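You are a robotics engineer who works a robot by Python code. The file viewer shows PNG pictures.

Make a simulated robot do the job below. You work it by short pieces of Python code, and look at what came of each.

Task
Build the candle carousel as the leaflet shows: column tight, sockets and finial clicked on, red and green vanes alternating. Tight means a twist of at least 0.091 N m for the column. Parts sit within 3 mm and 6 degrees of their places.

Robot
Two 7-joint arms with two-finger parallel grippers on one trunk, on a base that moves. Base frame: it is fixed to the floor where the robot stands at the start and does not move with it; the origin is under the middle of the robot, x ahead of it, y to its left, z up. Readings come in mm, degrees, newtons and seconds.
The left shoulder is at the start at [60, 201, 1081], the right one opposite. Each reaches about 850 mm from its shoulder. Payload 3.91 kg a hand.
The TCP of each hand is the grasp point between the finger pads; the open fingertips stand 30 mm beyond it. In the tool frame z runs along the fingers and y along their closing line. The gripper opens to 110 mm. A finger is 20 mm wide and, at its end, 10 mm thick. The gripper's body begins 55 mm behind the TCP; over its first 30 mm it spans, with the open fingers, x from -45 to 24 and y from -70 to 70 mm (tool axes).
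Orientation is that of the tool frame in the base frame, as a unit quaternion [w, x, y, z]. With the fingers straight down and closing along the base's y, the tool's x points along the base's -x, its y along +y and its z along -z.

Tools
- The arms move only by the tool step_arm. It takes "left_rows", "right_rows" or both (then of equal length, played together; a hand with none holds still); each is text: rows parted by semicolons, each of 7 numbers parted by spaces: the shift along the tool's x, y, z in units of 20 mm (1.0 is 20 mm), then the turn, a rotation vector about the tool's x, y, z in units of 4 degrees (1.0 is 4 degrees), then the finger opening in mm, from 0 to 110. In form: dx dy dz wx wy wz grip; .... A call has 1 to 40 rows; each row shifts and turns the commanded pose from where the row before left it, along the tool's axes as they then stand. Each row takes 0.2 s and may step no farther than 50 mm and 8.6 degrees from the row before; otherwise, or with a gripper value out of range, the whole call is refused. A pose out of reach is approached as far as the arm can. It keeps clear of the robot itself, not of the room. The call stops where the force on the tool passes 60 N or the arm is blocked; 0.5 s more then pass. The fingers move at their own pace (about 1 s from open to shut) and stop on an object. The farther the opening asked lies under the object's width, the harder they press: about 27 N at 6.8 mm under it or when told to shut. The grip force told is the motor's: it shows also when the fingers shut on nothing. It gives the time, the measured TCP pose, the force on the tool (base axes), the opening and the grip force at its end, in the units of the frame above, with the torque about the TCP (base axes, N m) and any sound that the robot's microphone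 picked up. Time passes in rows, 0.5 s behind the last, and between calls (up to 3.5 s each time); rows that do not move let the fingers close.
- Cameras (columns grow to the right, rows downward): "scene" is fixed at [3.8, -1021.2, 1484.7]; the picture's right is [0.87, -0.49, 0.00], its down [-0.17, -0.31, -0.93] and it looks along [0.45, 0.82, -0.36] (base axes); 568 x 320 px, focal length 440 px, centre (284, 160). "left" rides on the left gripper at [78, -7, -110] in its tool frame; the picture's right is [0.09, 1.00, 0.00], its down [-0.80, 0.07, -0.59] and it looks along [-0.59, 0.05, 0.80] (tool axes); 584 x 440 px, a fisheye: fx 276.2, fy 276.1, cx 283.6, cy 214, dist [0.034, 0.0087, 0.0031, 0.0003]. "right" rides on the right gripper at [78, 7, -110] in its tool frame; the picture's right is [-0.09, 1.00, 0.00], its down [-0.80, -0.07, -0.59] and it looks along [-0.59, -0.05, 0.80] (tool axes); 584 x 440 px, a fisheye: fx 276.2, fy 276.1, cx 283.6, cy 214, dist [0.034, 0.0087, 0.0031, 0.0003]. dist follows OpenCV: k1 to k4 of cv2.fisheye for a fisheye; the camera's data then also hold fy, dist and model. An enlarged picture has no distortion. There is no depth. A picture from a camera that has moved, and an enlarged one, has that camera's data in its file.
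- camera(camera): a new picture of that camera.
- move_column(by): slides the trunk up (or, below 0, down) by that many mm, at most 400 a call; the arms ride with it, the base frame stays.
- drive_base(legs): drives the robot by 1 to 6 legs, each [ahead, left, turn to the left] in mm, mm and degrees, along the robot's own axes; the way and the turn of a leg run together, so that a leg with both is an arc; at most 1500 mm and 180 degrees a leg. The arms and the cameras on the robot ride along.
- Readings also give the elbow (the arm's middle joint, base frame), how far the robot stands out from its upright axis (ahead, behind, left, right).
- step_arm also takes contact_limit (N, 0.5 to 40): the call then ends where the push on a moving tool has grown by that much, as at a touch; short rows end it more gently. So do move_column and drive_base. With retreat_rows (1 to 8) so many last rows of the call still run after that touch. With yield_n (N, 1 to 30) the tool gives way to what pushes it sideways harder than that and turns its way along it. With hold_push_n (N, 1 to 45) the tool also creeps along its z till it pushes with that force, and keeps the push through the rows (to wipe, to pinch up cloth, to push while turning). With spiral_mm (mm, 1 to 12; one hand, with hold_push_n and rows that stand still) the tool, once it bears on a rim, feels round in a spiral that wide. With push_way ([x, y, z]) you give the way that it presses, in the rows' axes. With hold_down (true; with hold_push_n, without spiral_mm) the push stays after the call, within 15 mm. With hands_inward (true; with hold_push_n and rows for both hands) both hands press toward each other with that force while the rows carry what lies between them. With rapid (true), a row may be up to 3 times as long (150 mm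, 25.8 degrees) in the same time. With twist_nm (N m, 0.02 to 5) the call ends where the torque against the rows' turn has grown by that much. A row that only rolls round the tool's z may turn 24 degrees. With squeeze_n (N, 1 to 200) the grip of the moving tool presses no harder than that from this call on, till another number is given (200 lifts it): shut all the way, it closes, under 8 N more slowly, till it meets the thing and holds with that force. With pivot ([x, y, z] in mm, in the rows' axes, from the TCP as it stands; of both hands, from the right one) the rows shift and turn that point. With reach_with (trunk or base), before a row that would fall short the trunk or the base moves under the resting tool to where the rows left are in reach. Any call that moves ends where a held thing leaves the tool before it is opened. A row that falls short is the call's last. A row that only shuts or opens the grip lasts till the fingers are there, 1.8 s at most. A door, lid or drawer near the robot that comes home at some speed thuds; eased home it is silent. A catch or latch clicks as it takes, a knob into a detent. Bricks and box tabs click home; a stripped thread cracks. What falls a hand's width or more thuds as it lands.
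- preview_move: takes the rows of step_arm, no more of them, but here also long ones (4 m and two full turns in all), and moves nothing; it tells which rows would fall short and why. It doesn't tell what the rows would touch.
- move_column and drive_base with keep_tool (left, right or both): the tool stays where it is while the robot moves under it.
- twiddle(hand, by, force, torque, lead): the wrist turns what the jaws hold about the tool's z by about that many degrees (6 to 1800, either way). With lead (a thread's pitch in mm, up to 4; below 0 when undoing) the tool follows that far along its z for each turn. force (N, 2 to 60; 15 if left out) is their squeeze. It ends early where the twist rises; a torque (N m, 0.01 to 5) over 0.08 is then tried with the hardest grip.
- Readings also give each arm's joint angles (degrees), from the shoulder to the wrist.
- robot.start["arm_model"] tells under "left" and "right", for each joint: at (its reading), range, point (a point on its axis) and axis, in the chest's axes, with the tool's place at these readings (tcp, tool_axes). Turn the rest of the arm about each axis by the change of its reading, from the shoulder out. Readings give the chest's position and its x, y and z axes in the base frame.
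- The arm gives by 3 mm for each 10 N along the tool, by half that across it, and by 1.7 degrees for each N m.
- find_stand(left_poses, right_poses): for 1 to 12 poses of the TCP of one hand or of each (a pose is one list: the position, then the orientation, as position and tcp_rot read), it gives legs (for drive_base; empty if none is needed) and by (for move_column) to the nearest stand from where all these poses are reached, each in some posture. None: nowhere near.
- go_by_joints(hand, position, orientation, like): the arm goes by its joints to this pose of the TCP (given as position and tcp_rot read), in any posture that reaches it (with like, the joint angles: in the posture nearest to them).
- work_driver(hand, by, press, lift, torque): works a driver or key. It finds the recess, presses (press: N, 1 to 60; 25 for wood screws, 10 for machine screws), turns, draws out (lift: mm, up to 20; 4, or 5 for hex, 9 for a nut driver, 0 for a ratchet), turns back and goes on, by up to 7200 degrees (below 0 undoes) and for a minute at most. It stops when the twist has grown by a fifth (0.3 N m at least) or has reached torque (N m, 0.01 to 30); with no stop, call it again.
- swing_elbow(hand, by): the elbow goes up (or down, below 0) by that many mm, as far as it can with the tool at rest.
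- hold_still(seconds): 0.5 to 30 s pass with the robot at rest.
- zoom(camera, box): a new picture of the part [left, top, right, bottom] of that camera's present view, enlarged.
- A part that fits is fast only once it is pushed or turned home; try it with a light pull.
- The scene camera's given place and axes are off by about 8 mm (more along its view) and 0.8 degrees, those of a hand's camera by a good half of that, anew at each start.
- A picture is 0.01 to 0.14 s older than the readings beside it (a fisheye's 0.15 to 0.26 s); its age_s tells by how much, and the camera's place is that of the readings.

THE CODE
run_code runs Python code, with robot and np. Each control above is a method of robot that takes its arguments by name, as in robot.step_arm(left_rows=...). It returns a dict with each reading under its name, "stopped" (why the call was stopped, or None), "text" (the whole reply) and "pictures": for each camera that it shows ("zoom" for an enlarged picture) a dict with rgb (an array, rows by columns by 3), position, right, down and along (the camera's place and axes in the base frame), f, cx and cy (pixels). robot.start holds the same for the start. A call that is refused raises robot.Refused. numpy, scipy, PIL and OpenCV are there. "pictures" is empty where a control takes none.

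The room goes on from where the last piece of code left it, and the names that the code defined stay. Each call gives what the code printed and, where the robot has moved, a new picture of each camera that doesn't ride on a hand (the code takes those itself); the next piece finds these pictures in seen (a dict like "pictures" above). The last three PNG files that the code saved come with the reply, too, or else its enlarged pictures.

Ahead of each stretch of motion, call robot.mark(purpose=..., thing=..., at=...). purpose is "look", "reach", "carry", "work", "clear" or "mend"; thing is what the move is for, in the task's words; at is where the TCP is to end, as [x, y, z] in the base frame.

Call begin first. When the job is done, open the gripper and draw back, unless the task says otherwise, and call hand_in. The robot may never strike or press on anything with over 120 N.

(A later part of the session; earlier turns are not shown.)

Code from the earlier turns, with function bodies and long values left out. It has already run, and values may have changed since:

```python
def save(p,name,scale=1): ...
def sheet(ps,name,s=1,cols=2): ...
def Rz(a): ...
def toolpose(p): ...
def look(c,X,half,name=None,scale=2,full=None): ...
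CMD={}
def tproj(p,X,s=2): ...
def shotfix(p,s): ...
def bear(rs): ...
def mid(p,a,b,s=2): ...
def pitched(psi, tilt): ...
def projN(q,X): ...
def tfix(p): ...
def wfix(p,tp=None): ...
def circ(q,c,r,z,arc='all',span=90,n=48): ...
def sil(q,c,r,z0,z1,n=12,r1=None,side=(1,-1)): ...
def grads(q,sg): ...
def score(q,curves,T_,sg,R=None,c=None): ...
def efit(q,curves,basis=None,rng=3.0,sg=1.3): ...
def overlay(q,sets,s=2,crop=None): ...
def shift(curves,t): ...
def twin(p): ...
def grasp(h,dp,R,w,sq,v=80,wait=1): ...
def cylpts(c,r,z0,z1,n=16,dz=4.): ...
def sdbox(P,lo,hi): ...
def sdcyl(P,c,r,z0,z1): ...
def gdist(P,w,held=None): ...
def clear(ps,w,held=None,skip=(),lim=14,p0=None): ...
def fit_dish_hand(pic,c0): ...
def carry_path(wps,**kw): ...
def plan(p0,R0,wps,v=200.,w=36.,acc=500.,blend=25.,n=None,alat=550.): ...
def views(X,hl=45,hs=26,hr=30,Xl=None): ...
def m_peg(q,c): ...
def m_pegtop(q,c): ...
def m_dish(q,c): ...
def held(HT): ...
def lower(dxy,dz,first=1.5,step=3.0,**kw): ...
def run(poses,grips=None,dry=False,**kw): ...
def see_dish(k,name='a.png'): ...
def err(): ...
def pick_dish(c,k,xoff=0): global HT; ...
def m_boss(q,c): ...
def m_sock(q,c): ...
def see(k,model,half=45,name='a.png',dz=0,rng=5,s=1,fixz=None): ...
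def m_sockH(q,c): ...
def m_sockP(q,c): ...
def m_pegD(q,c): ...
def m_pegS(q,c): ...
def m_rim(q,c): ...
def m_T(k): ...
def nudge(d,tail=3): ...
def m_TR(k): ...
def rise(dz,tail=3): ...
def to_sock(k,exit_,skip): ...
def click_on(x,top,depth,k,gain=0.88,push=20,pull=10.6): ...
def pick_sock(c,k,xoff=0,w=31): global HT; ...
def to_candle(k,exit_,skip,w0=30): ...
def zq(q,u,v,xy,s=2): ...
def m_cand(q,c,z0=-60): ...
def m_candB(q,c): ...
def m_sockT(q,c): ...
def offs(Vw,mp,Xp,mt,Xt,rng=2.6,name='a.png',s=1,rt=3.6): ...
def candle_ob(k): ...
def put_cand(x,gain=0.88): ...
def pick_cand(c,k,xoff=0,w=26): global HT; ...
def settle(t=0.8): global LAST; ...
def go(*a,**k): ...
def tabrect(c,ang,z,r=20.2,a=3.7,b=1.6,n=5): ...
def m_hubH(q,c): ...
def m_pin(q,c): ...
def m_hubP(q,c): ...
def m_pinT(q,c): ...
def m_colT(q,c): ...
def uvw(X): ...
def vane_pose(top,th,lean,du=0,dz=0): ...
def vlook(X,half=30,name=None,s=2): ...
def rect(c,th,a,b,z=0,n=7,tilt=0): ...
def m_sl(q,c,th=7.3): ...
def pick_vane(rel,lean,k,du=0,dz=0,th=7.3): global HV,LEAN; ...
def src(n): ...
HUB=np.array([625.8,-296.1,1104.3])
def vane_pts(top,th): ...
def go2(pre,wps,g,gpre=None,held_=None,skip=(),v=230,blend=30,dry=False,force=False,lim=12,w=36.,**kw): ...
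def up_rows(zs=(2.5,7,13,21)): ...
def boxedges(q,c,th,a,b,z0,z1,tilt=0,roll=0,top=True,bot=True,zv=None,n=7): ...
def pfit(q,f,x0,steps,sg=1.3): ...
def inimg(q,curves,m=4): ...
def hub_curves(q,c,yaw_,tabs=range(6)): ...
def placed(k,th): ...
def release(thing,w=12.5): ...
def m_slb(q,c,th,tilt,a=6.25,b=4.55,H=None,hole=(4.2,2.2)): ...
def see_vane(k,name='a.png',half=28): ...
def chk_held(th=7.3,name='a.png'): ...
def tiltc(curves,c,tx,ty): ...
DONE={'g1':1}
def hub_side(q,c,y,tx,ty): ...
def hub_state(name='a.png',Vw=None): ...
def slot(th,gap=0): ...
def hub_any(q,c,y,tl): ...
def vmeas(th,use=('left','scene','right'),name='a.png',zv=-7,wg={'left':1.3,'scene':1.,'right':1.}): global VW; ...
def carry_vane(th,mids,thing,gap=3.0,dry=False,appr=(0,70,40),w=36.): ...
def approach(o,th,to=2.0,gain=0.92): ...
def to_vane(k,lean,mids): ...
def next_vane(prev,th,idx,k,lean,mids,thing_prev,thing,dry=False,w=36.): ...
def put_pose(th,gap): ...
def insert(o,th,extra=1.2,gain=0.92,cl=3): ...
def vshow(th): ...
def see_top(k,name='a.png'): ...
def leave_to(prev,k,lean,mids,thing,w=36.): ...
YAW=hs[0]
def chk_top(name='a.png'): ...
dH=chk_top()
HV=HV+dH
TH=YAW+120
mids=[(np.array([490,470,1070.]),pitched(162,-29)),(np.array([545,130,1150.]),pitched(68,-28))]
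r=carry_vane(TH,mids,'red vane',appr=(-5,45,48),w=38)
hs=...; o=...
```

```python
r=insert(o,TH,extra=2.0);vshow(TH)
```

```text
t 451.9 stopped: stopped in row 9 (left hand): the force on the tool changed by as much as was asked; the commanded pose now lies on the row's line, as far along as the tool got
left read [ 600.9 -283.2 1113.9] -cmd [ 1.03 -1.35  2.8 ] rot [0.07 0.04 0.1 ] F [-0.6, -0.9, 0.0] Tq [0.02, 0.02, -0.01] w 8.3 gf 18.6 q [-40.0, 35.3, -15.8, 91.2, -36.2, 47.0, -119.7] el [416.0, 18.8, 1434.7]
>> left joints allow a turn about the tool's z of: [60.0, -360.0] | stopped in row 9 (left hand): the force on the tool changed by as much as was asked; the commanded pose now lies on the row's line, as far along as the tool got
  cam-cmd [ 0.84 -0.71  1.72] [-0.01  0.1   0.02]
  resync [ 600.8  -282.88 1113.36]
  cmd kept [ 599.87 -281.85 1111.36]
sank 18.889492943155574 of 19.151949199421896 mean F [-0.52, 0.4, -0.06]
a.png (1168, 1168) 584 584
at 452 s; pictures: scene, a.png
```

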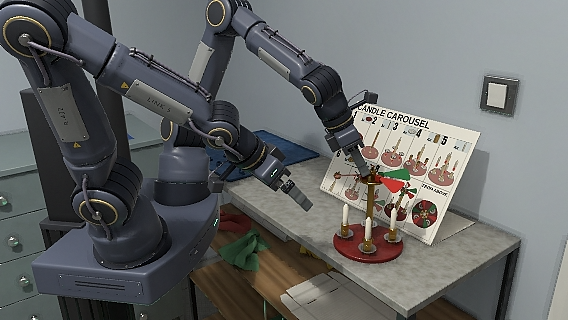

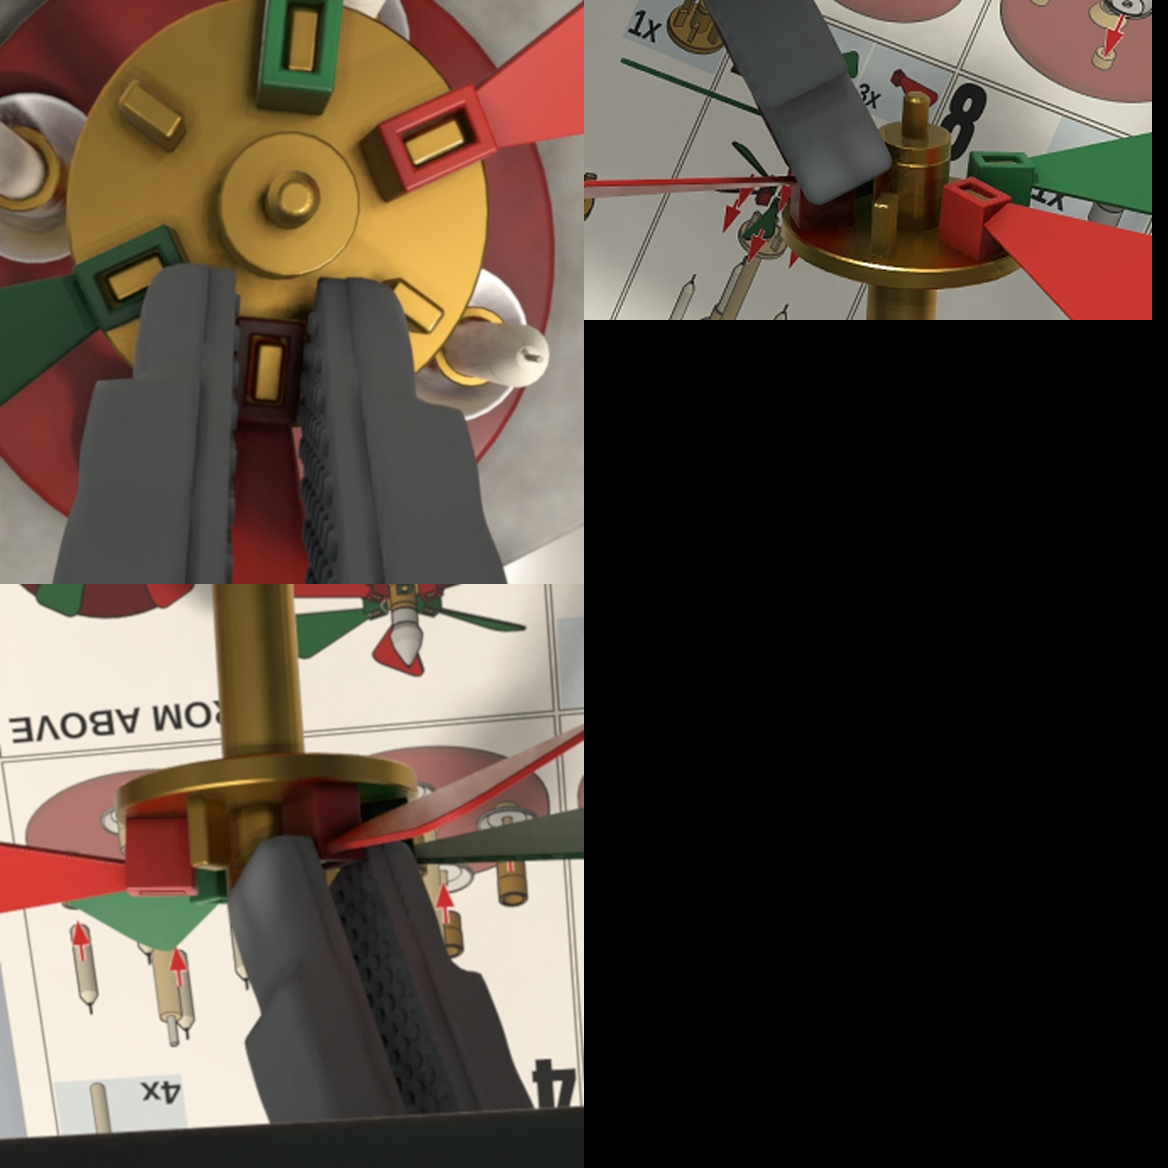

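```python
BIAS=np.array([0.5,-1.0,0.4]);E0=np.array([0,0,3.0])
mids=[(np.array([570,50,1160.]),pitched(55,-28)),(np.array([580,480,1060.]),pitched(160,-29))]
r=release('red vane');placed('r1',TH);DONE['r1']=2
pre,wps,pg=to_vane('g2',-30,mids);ps=pre+plan(*pre[-1],wps,v=230,blend=30,w=38)
res=clear(ps,18,skip=('rotor','column','v_r1'));run({'left':ps},{'left':18},dry=True)
if r['left_grip_width']>11.5 and len(ps)<=40 and all(v[0]>3 or v[1]<2 for v in res.values()):
    r=leave_to('r1','g2',-30,mids,'green vane',w=38)
    if r: X=see_top('g2');hs=hub_state('b.png')
```

```text
t 453.1 stopped: None
left read [ 600.8 -282.2 1114.7] -cmd [ 0.93 -0.35  3.34] rot [0.18 0.01 0.13] F [-0.4, -0.7, -0.8] Tq [-0.01, -0.01, -0.03] w 12.5 gf 0.3 q [-39.8, 35.4, -15.7, 90.9, -36.1, 47.2, -120.0] el [416.8, 21.1, 1433.6]
>> left joints allow a turn about the tool's z of: [60.0, -360.0]
  cam-cmd [ 0.91 -0.27  2.19] [0.18 0.2  0.04]
clearance (36 rows): {('v_g1', 'tip'): (-0.1, 0), ('v_r3', 'tip'): (11.0, 0), ('g2', 'tip'): (3.5, 34)}
36 rows: every row is in reach
clearance (36 rows): {('v_g1', 'tip'): (1.3, 0), ('v_r3', 'tip'): (11.0, 0), ('g2', 'tip'): (3.5, 34)}
t 462.1 stopped: None
left read [583.9 599.9 957.1] -cmd [ 1.06 -0.47  2.57] rot [0.23 0.09 0.23] F [0.3, 0.9, 0.2] Tq [-0.02, 0.03, 0.01] w 17.6 gf 0.0 q [-72.2, -56.2, -126.9, 42.2, -61.5, 101.3, -28.3] el [442.5, 431.4, 1217.1]
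>> left joints allow a turn about the tool's z of: [140.0, -200.0]
  cam-cmd [1.81 0.98 2.24] [ 0.35  0.09 -0.07]
settled [583.9, 599.9, 957.0] err [1.41 0.24 2.35]
-4 0.525 [ 0.29 -0.13  7.52]
-2 0.544 [0.03 0.02 7.41]
0 0.592 [0.02 0.   7.31]
2 0.588 [ 0.01 -0.01  7.35]
4 0.54 [0.02 0.01 7.66]
rel [-13.02  -1.27 -33.83] world [571.23 599.33 923.05] yaw 7.309371598944618
a.png (876, 876)
hub yaw 34.1 tilt (+x down, +y down) 0.0 0.2 shifts [0.49 0.27 1.23] [0.16 1.1  1.16] 0.51
b.png (1752, 876) 876 876
at 463 s; pictures: scene, a.png, b.png
```

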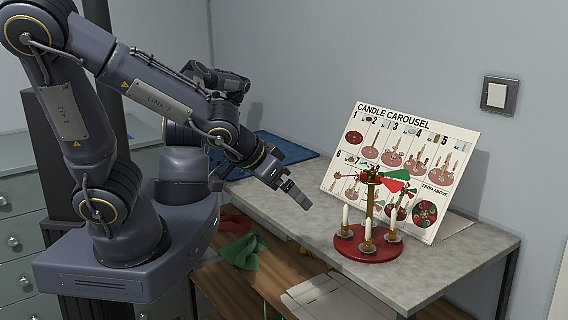

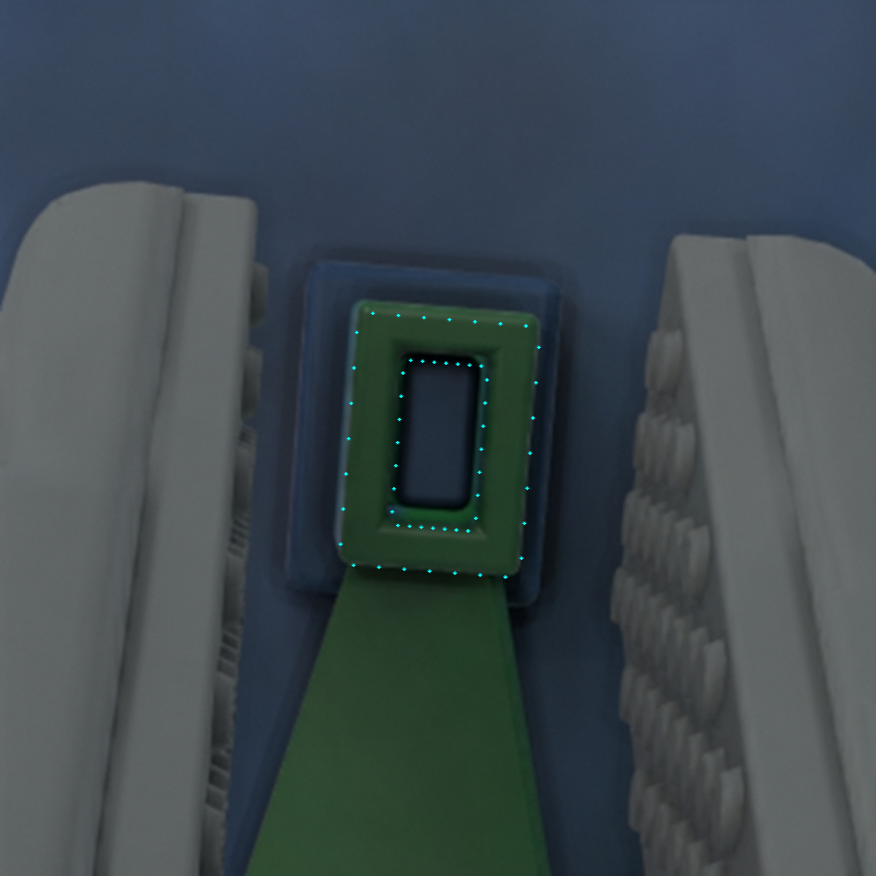

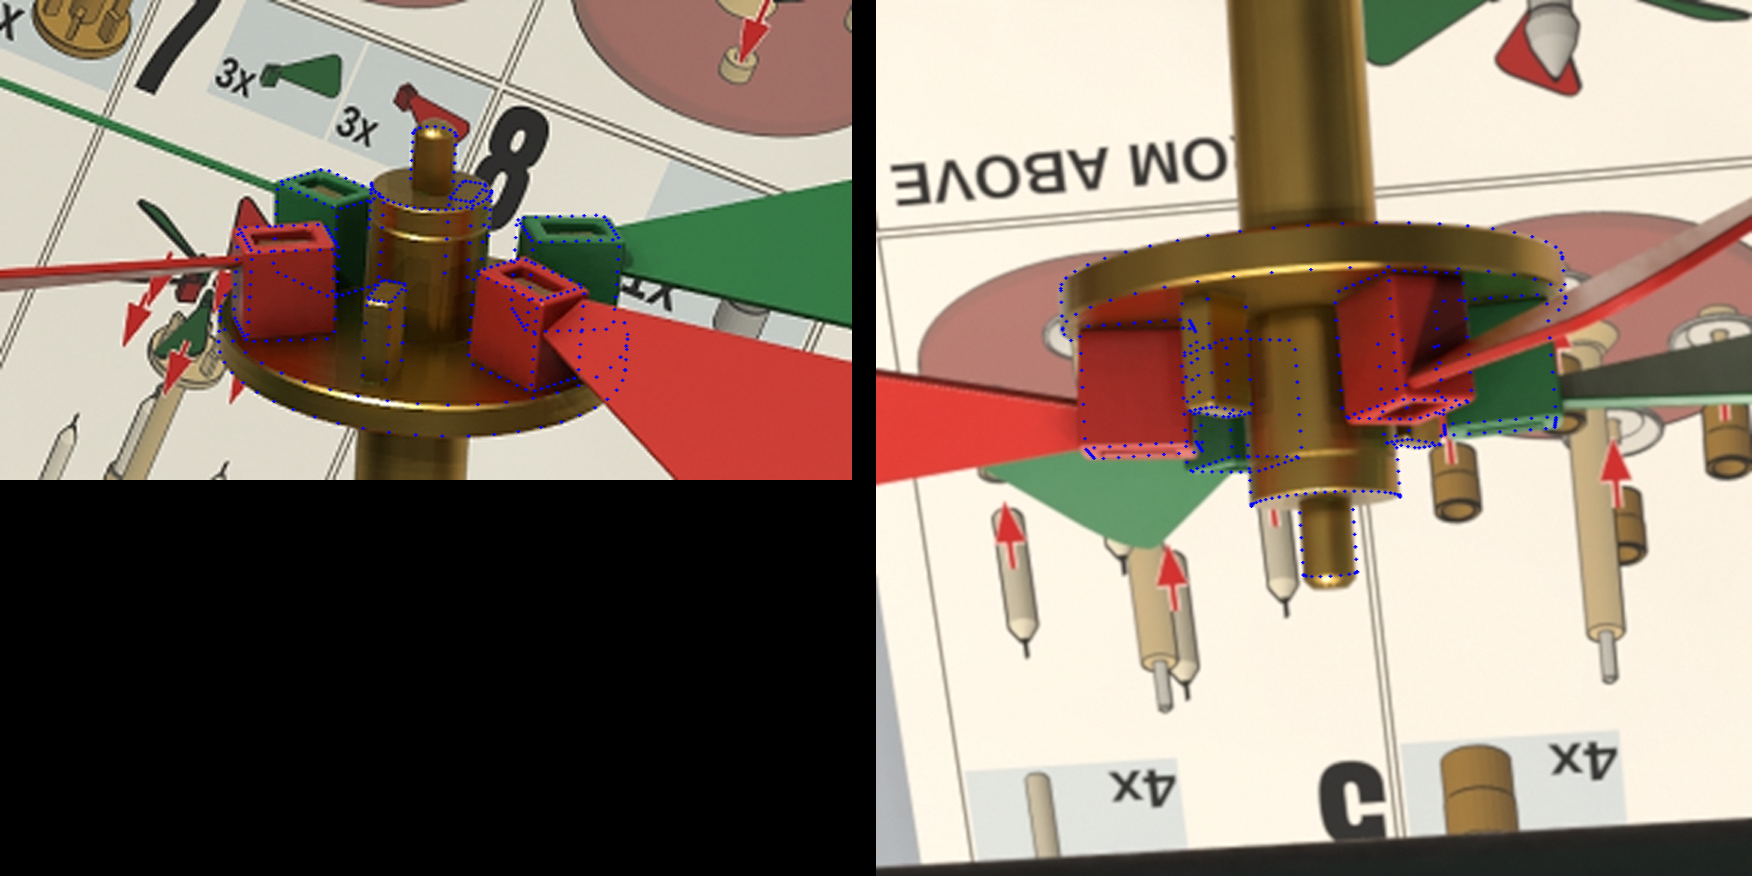

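```python
YAW=hs[0];TILT=hs[1:].copy()
r=pick_vane(np.array([-13.05,-1.27,-33.9]),-30,'g2');dH=chk_top();HV=HV+dH
TH=YAW+180;PRE=np.array([1.2,1.0,-0.8])
mids=[(np.array([570,480,1070.]),pitched(170,-29)),(np.array([570,100,1155.]),pitched(100,-28))]
carry_vane(TH,mids,'green vane',appr=(-5,45,50),dry=True)
```

```text
move [-2.15  0.13 -8.42]
t 464.7 stopped: None
left read [580.5 598.8 950.8] -cmd [-0.19 -1.69  4.69] rot [-0.14  0.21  0.22] F [-0.6, 0.7, 0.1] Tq [0.02, 0.02, 0.02] w 8.8 gf 19.0 q [-71.7, -56.8, -126.9, 43.0, -61.6, 100.6, -28.1] el [440.3, 434.8, 1217.3]
>> left joints allow a turn about the tool's z of: [140.0, -200.0]
  cam-cmd [-1.    0.53  4.8 ] [ 0.08  0.2  -0.  ]
held [ 1.43 -0.02  7.43] tool [-1.22 -0.2  -0.71] 0.49
a.png (876, 876)
clearance (32 rows): {('rotor', 'tip'): (4.2, 30), ('v_r3', 'tip'): (11.9, 30), ('v_r1', 'tip'): (11.6, 30), ('column', 'tip'): (15.0, 30)}
NOT MOVED {} 32
32 rows: every row is in reach
at 465 s; pictures: scene, a.png
```

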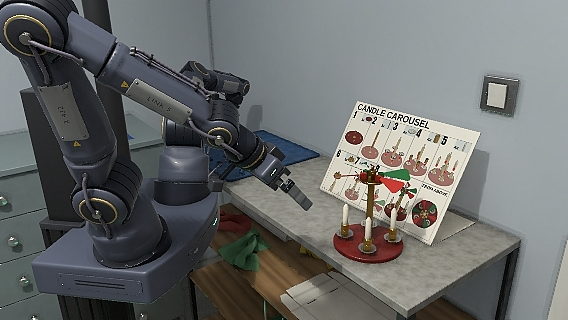

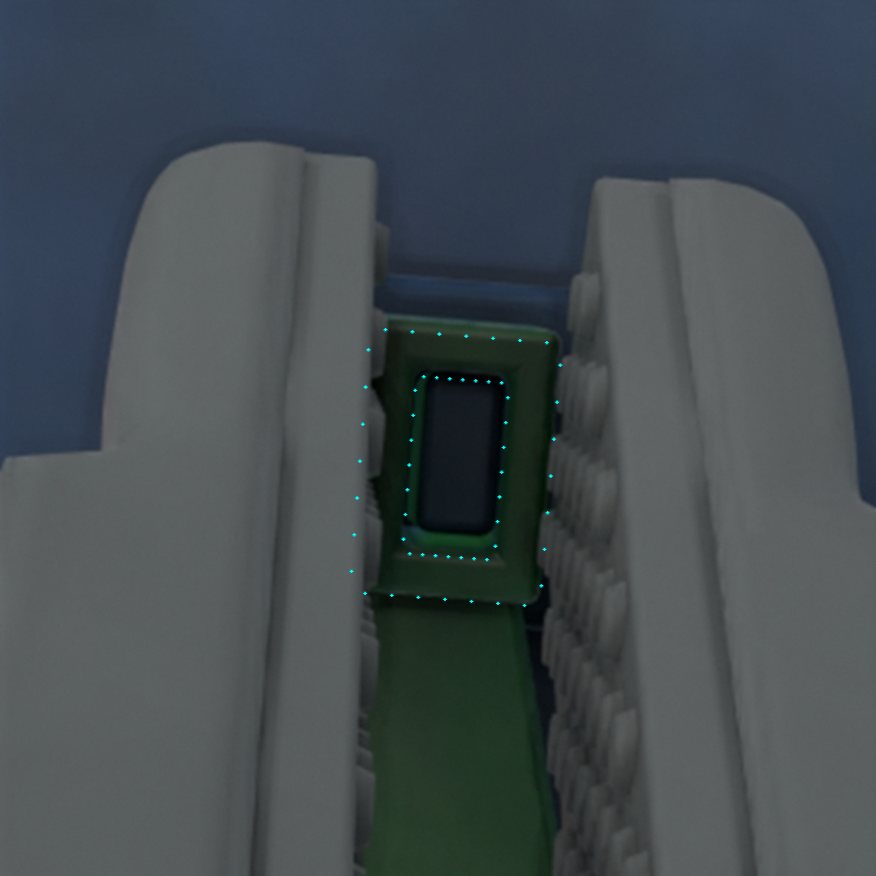

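```python
HV=HV+CMD['left'][1].T@[0,0,-2.2];DROOP=1.0
r=carry_vane(TH,mids,'green vane',appr=(-5,45,50),gap=3.5)
if r: o=vmeas(TH,zv=-5)
```

```text
clearance (32 rows): {('rotor', 'tip'): (6.5, 30), ('v_r3', 'tip'): (14.0, 30), ('v_r1', 'tip'): (13.7, 30)}
t 472.8 stopped: None
left read [ 603.8 -313.1 1135.2] -cmd [ 0.94 -1.39  3.82] rot [0.06 0.31 0.16] F [-0.1, -0.2, -0.4] Tq [-0.03, 0.01, -0.03] w 8.7 gf 18.9 q [-53.7, 62.5, -49.0, 57.1, -5.3, 82.3, -86.5] el [340.2, -115.0, 1360.5]
>> left joints allow a turn about the tool's z of: [100.0, -280.0]
  cam-cmd [ 0.72 -0.4   2.82] [ 0.02  0.18 -0.  ]
settled [603.9, -313.4, 1135.2] err [ 0.9  -1.2   3.27]
left hub [ 0.98  1.37 -0.17 33.74] 0.4
   sleeve [ 0.49  0.26 -0.01] 0.54 rel [19.5   1.46  2.09] view [ 0.03  0.05 -1.  ]
scene hub [0.52 0.18 1.13] 0.4
   sleeve [0.1  0.38 0.83] 0.43 rel [18.35  1.04  3.32] view [-0.89 -0.24 -0.39]
right hub [0.35 0.81 2.34] 0.47
   sleeve [ 0.1  -0.8   0.73] 0.54 rel [19.01  2.02  3.22] view [-0.83  0.55 -0.13]
offset radial, lateral, gap [-0.68  1.43  7.  ] tab yaw - th 0.0 res [ 0.04 -0.1   0.07  0.14 -0.2  -0.11]
a.png (1168, 1168) 584 584
at 474 s; pictures: scene, a.png
```

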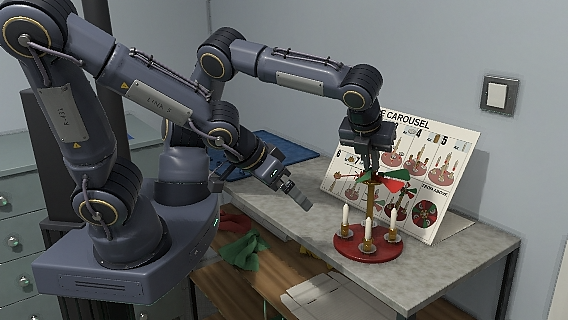

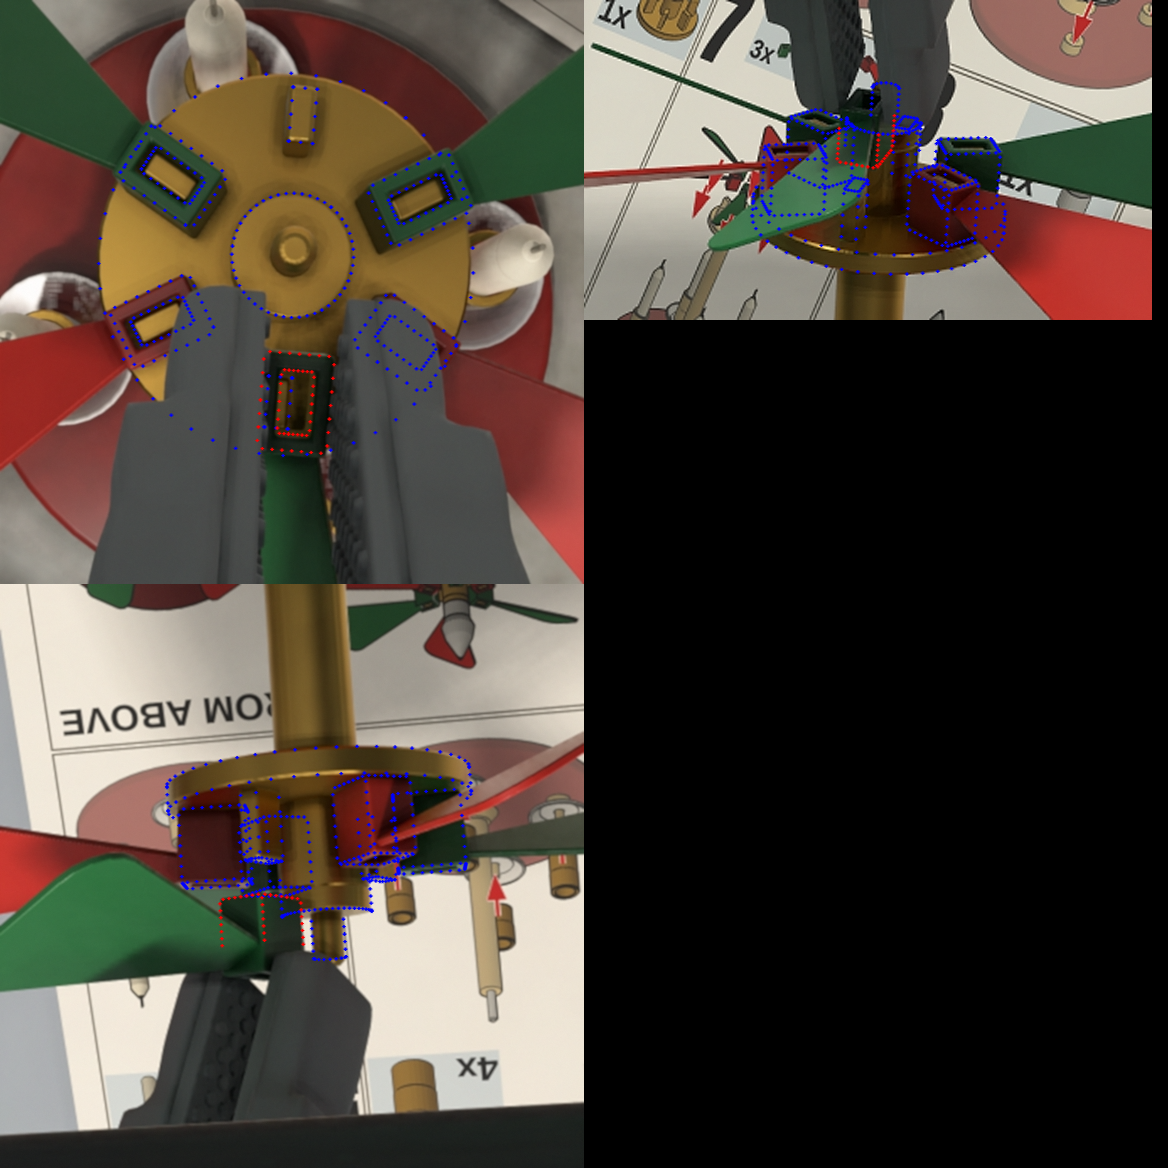

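```python
approach(o-[0.25,0,0],TH,to=2.2);o=vmeas(TH,zv=-5)
```

```text
t 474.4 stopped: None
left read [ 603.  -313.4 1128.6] -cmd [ 1.59 -2.3   2.02] rot [-0.02  0.28  0.02] F [0.6, 0.2, -0.7] Tq [0.01, 0.01, 0.03] w 8.7 gf 19.1 q [-53.9, 62.4, -48.9, 58.2, -5.3, 81.4, -86.1] el [346.0, -114.2, 1360.9]
>> left joints allow a turn about the tool's z of: [100.0, -280.0]
  cam-cmd [ 2.14 -1.29  3.24] [-0.03  0.22 -0.12]
left hub [ 1.85  0.39 -0.89 33.96] 0.42
   sleeve [ 0.57  0.08 -0.  ] 0.53 rel [19.68  0.21 -1.47] view [ 0.03  0.05 -1.  ]
scene hub [0.32 0.39 1.19] 0.36
   sleeve [-0.54  1.41  1.69] 0.45 rel [18.6  -0.5  -1.27] view [-0.89 -0.24 -0.39]
right hub [0.34 0.87 2.31] 0.42
   sleeve [0.15 0.61 1.12] 0.44 rel [18.48  0.55 -1.85] view [-0.82  0.55 -0.14]
offset radial, lateral, gap [-0.58 -0.02  2.24] tab yaw - th 0.0 res [ 0.11  0.25  0.2   0.2   0.17 -0.22]
a.png (1168, 1168) 584 584
at 475 s; pictures: scene, a.png
```

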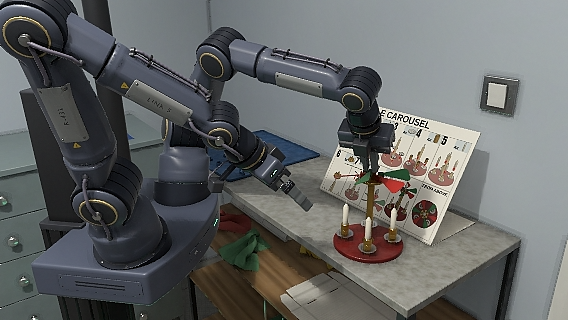

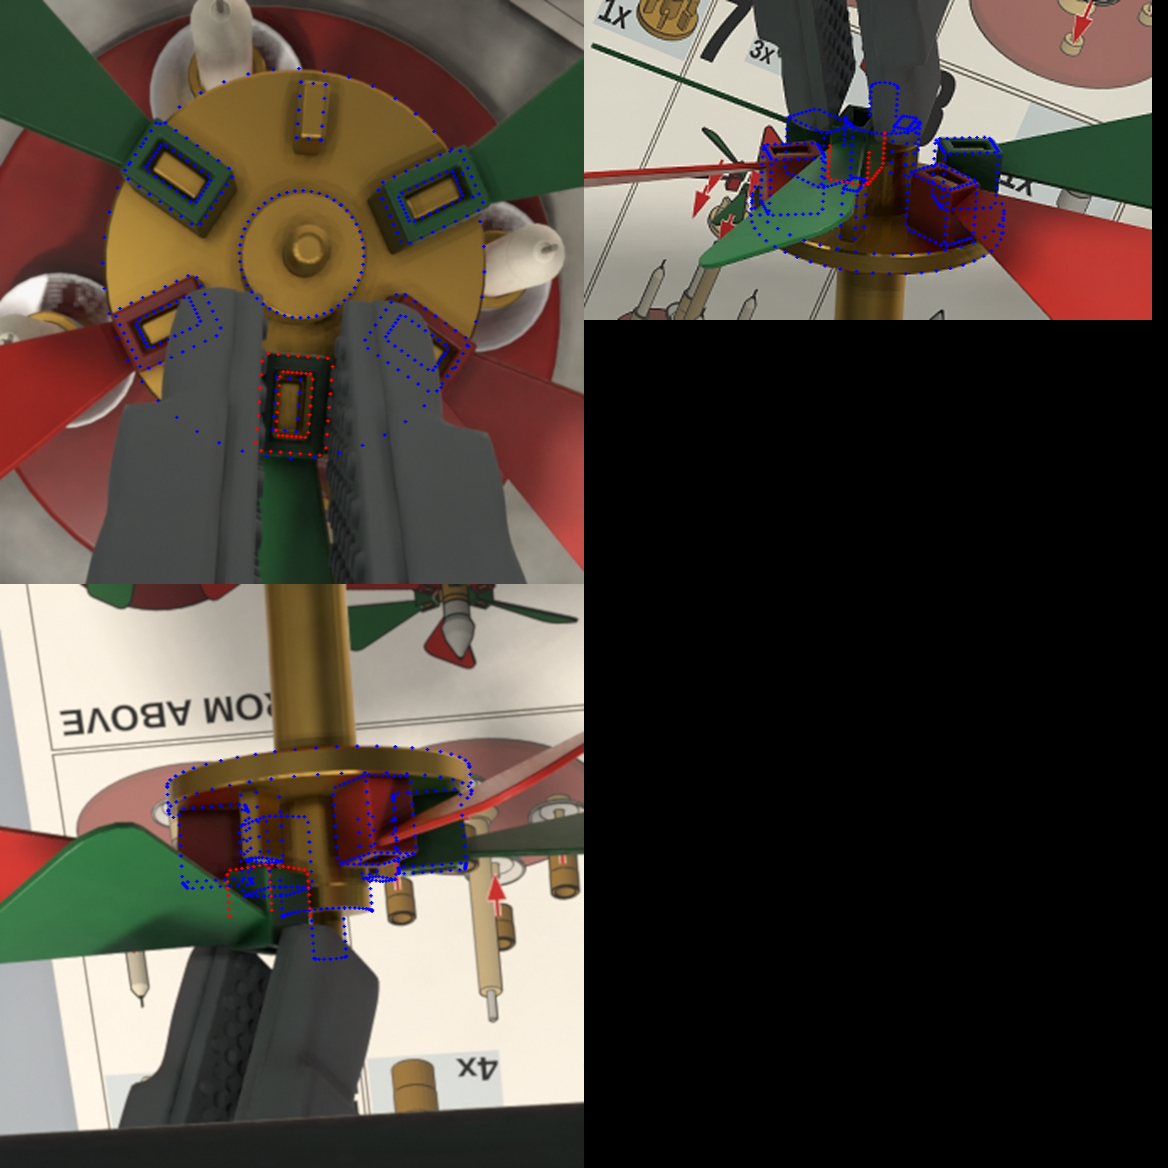

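```python
r=insert(o-[0.2,0,0],TH,extra=1.4);vshow(TH)
```

```text
t 477.4 stopped: stopped in row 8 (left hand): the force on the tool changed by as much as was asked; the commanded pose now lies on the row's line, as far along as the tool got
left read [ 602.9 -312.4 1117.4] -cmd [ 2.07 -0.88  7.27] rot [0.09 0.2  0.15] F [-0.4, 0.0, 0.1] Tq [0.01, 0.01, -0.01] w 8.7 gf 18.9 q [-54.5, 64.0, -50.5, 59.4, -3.4, 79.6, -86.3] el [338.4, -119.3, 1354.6]
>> left joints allow a turn about the tool's z of: [100.0, -280.0] | stopped in row 8 (left hand): the force on the tool changed by as much as was asked; the commanded pose now lies on the row's line, as far along as the tool got
  cam-cmd [ 1.16 -1.78  5.29] [-0.02  0.26 -0.04]
  resync [ 602.44 -312.85 1116.41]
  cmd kept [ 600.83 -311.52 1113.78]
sank 12.797390868333423 of 16.442157023704684 mean F [-0.15, 0.55, -0.32]
a.png (1168, 1168) 584 584
at 478 s; pictures: scene, a.png
```

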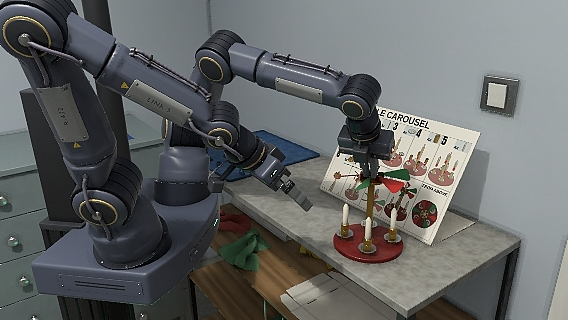

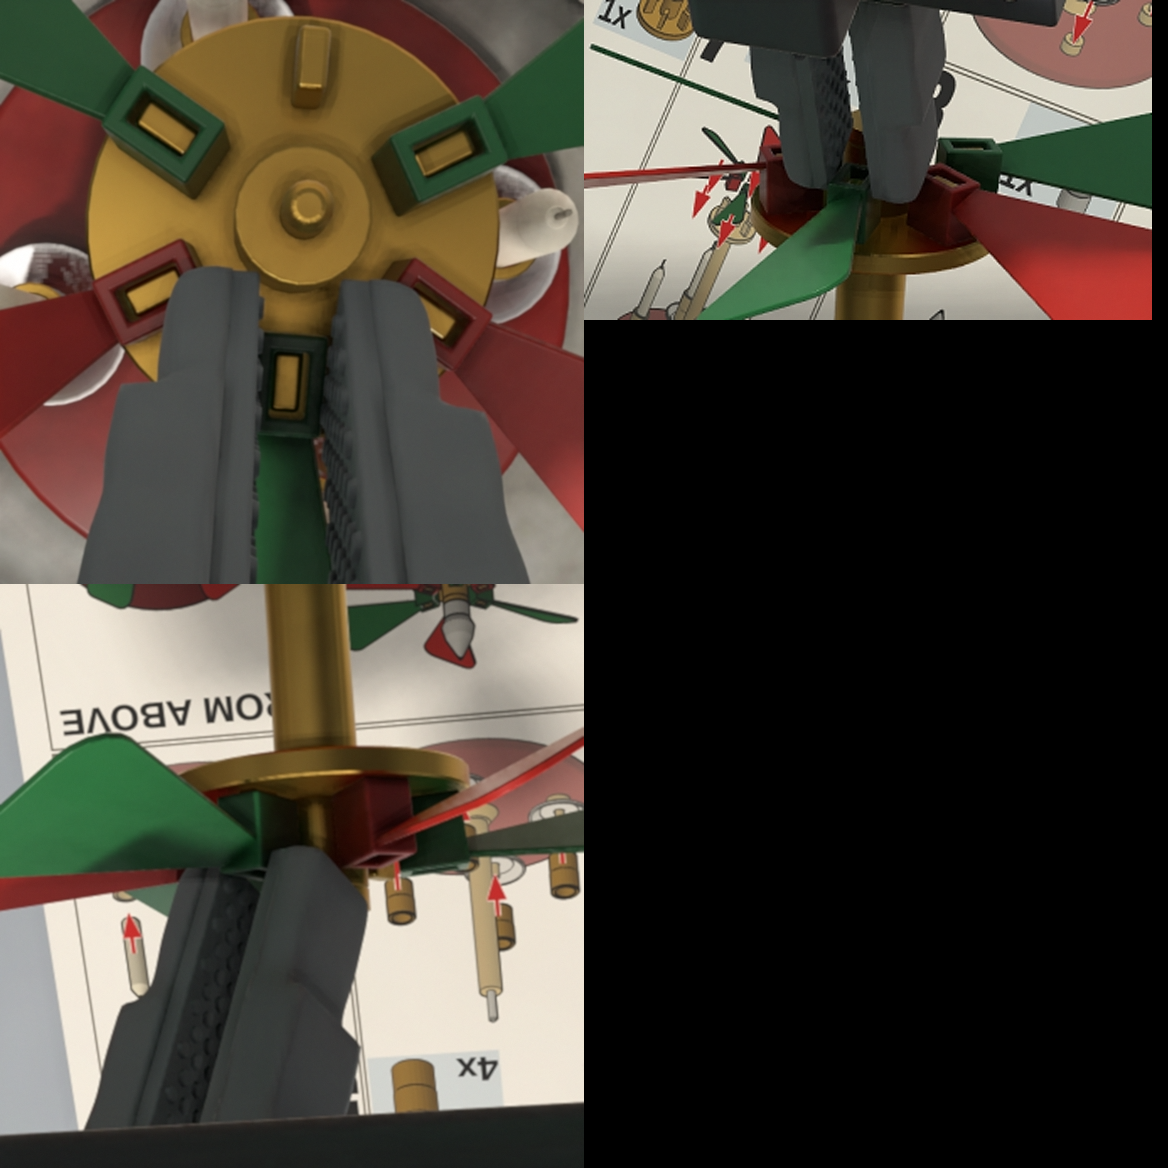

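```python
o2=vmeas(TH,zv=-4,name='b.png')
sheet([look('right',HUB+Rz(TH)[:,0]*18+[0,0,-22],22),look('scene',HUB+Rz(TH)[:,0]*18+[0,0,-22],16),look('left',HUB+Rz(TH)[:,0]*12+[0,0,-12],28)],'a.png')
```

```text
left hub [ 1.06  0.1  -2.38 34.52] 0.43
   sleeve [ 0.58  0.08 -0.01] 0.56 rel [ 20.75   0.37 -14.37] view [ 0.03  0.05 -1.  ]
scene hub [0.39 0.3  1.14] 0.32
   sleeve [-0.44  0.52  0.24] 0.37 rel [ 19.75  -0.17 -15.47] view [-0.88 -0.24 -0.4 ]
right hub [0.34 1.   2.33] 0.32
   sleeve [-0.19 -0.49 -1.1 ] 0.42 rel [ 20.1    0.8  -16.82] view [-0.82  0.55 -0.18]
offset radial, lateral, gap [  0.6    0.31 -12.39] tab yaw - th 0.0 res [ 0.1   0.13  0.19  0.41 -0.01 -0.4 ]
b.png (1168, 1168) 584 584
a.png (1168, 1168) 584 584
at 478 s; pictures: b.png, a.png
```

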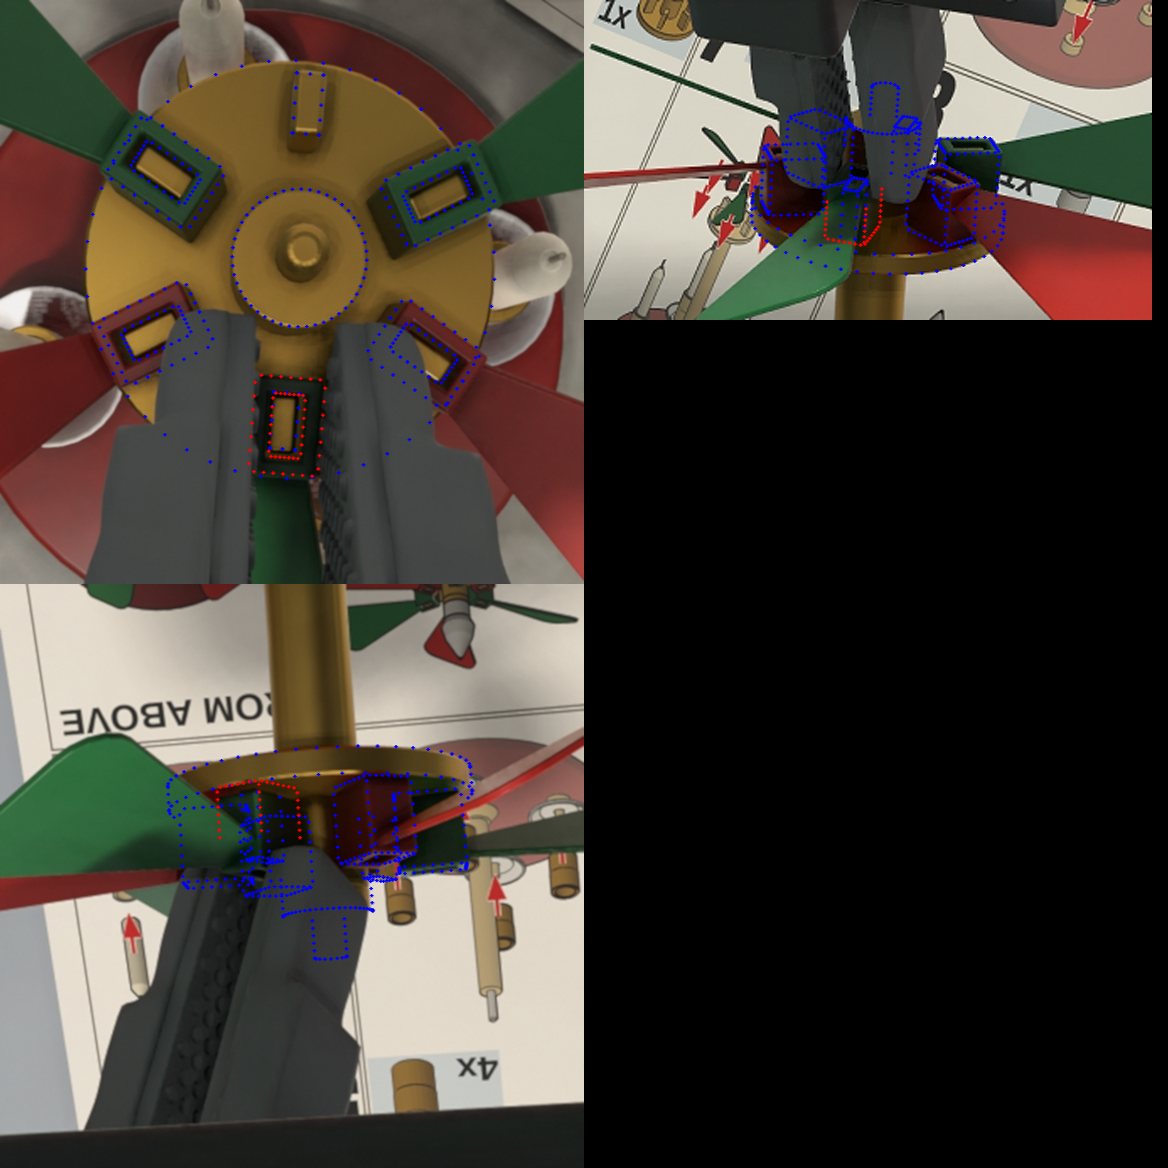

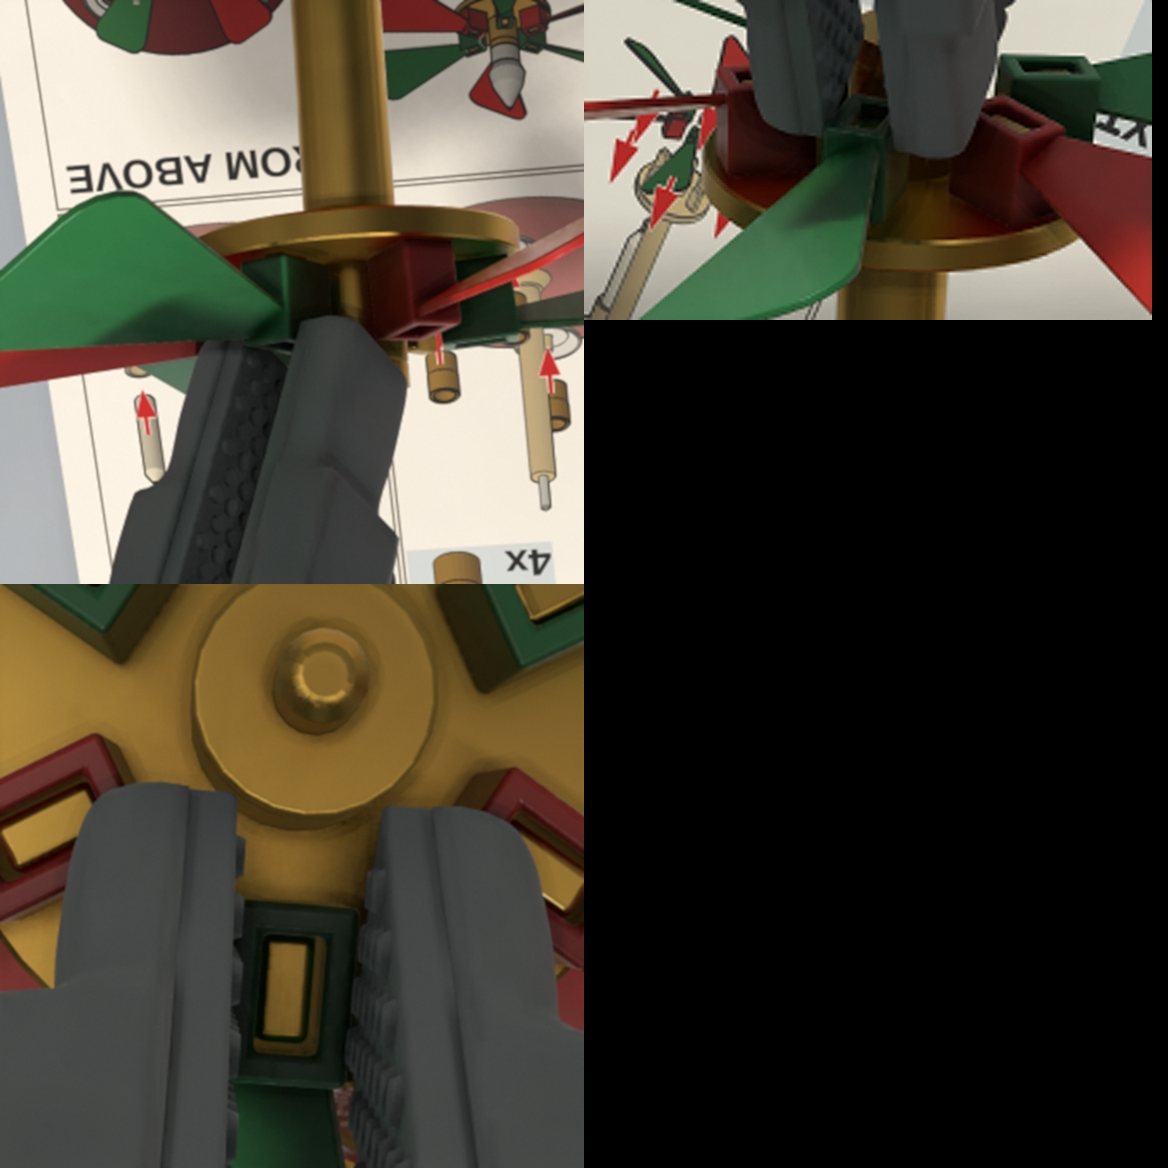

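```python
p,R=CMD['left'];r=run({'left':[(p-[0,0,1.1],R),(p-[0,0,2.2],R)]},contact_limit=5);r=settle(0.5);print(r.get('left_mean force'))
sheet([look('right',HUB+Rz(TH)[:,0]*18+[0,0,-22],22),look('scene',HUB+Rz(TH)[:,0]*18+[0,0,-22],16),look('left',HUB+Rz(TH)[:,0]*12+[0,0,-12],28)],'a.png')
```

```text
t 478.6 stopped: None
left read [ 602.9 -312.4 1117.2] -cmd [ 2.07 -0.88  5.62] rot [0.01 0.17 0.01] F [-0.3, -1.0, 3.5] Tq [0.07, -0.06, 0.02] w 8.7 gf 19.2 q [-54.5, 64.0, -50.4, 59.5, -3.5, 79.4, -86.3] el [340.3, -121.1, 1355.7]
>> left joints allow a turn about the tool's z of: [100.0, -280.0]
  cam-cmd [ 1.18 -2.04  4.14] [-0.1   0.11 -0.11]
[-0.03, 0.38, 3.65]
a.png (1168, 1168) 584 584
at 479 s; pictures: scene, a.png
```

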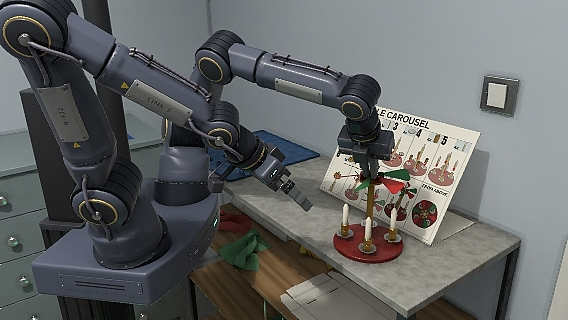

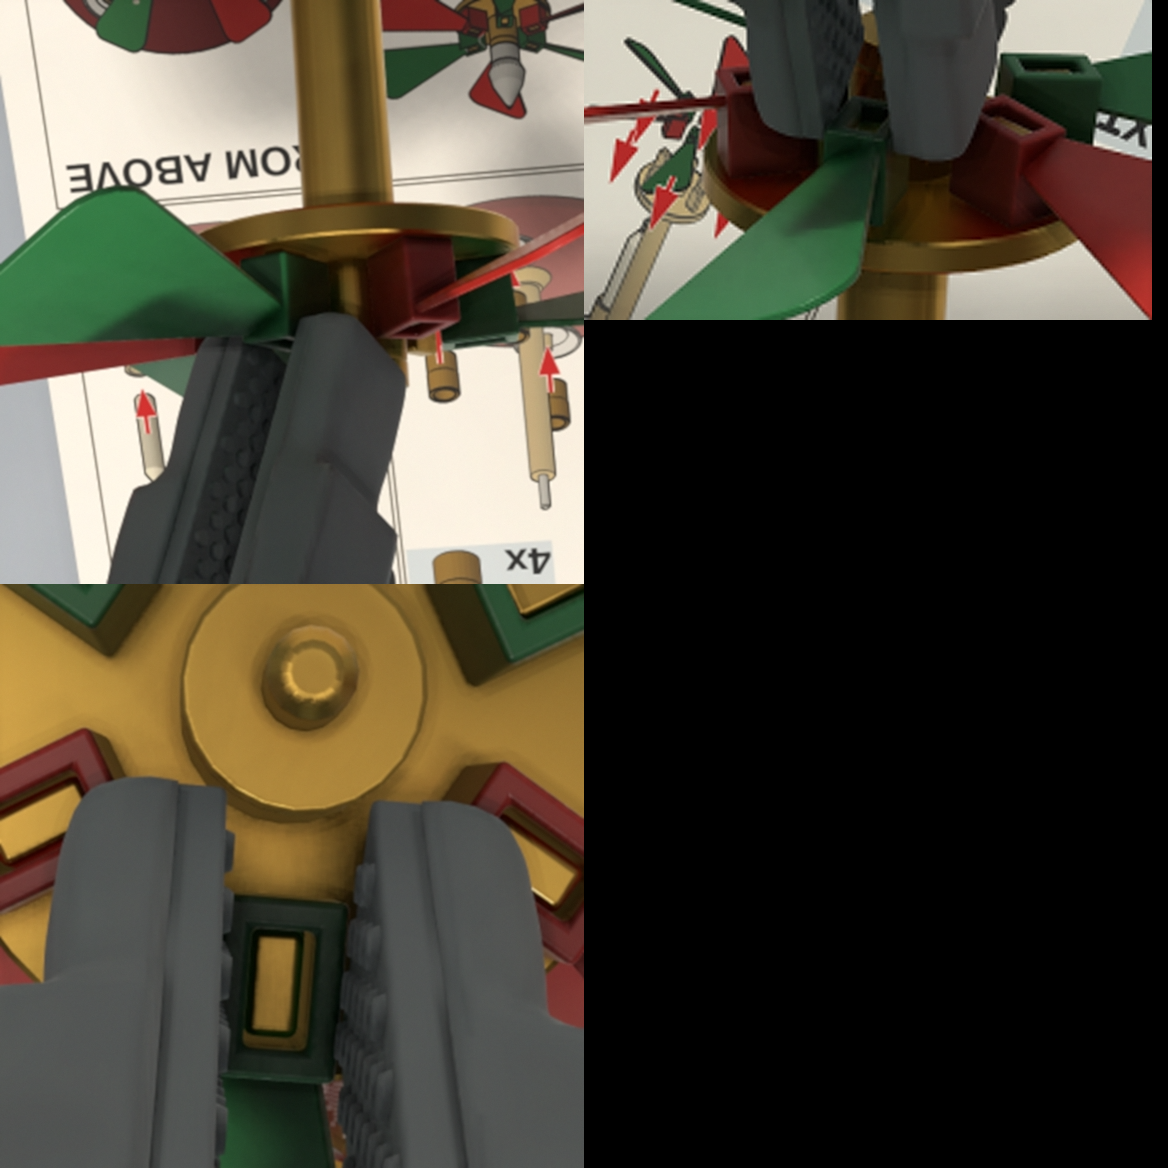

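```python
r=release('green vane');placed('g2',TH);DONE['g2']=3
sheet([look('right',HUB+Rz(TH)[:,0]*18+[0,0,-22],14),look('scene',HUB+Rz(TH)[:,0]*18+[0,0,-22],12),look('left',HUB+Rz(TH)[:,0]*12+[0,0,-12],28)],'a.png')
hs=hub_state('b.png')
```

```text
t 479.8 stopped: None
left read [ 602.8 -313.6 1114.1] -cmd [ 1.97 -2.08  2.52] rot [ 0.27 -0.01  0.19] F [0.3, 0.3, -0.9] Tq [0.02, -0.01, 0.02] w 12.8 gf 0.1 q [-54.6, 64.2, -50.5, 59.8, -3.6, 79.2, -86.1] el [336.9, -120.5, 1355.7]
>> left joints allow a turn about the tool's z of: [100.0, -280.0]
  cam-cmd [ 2.83 -0.98  2.11] [ 0.28 -0.12 -0.04]
a.png (1168, 1168) 584 584
hub yaw 34.3 tilt (+x down, +y down) 0.1 -0.6 shifts [0.45 0.2  1.04] [0.33 0.75 2.22] 0.31
b.png (1752, 876) 876 876
at 480 s; pictures: scene, a.png, b.png
```

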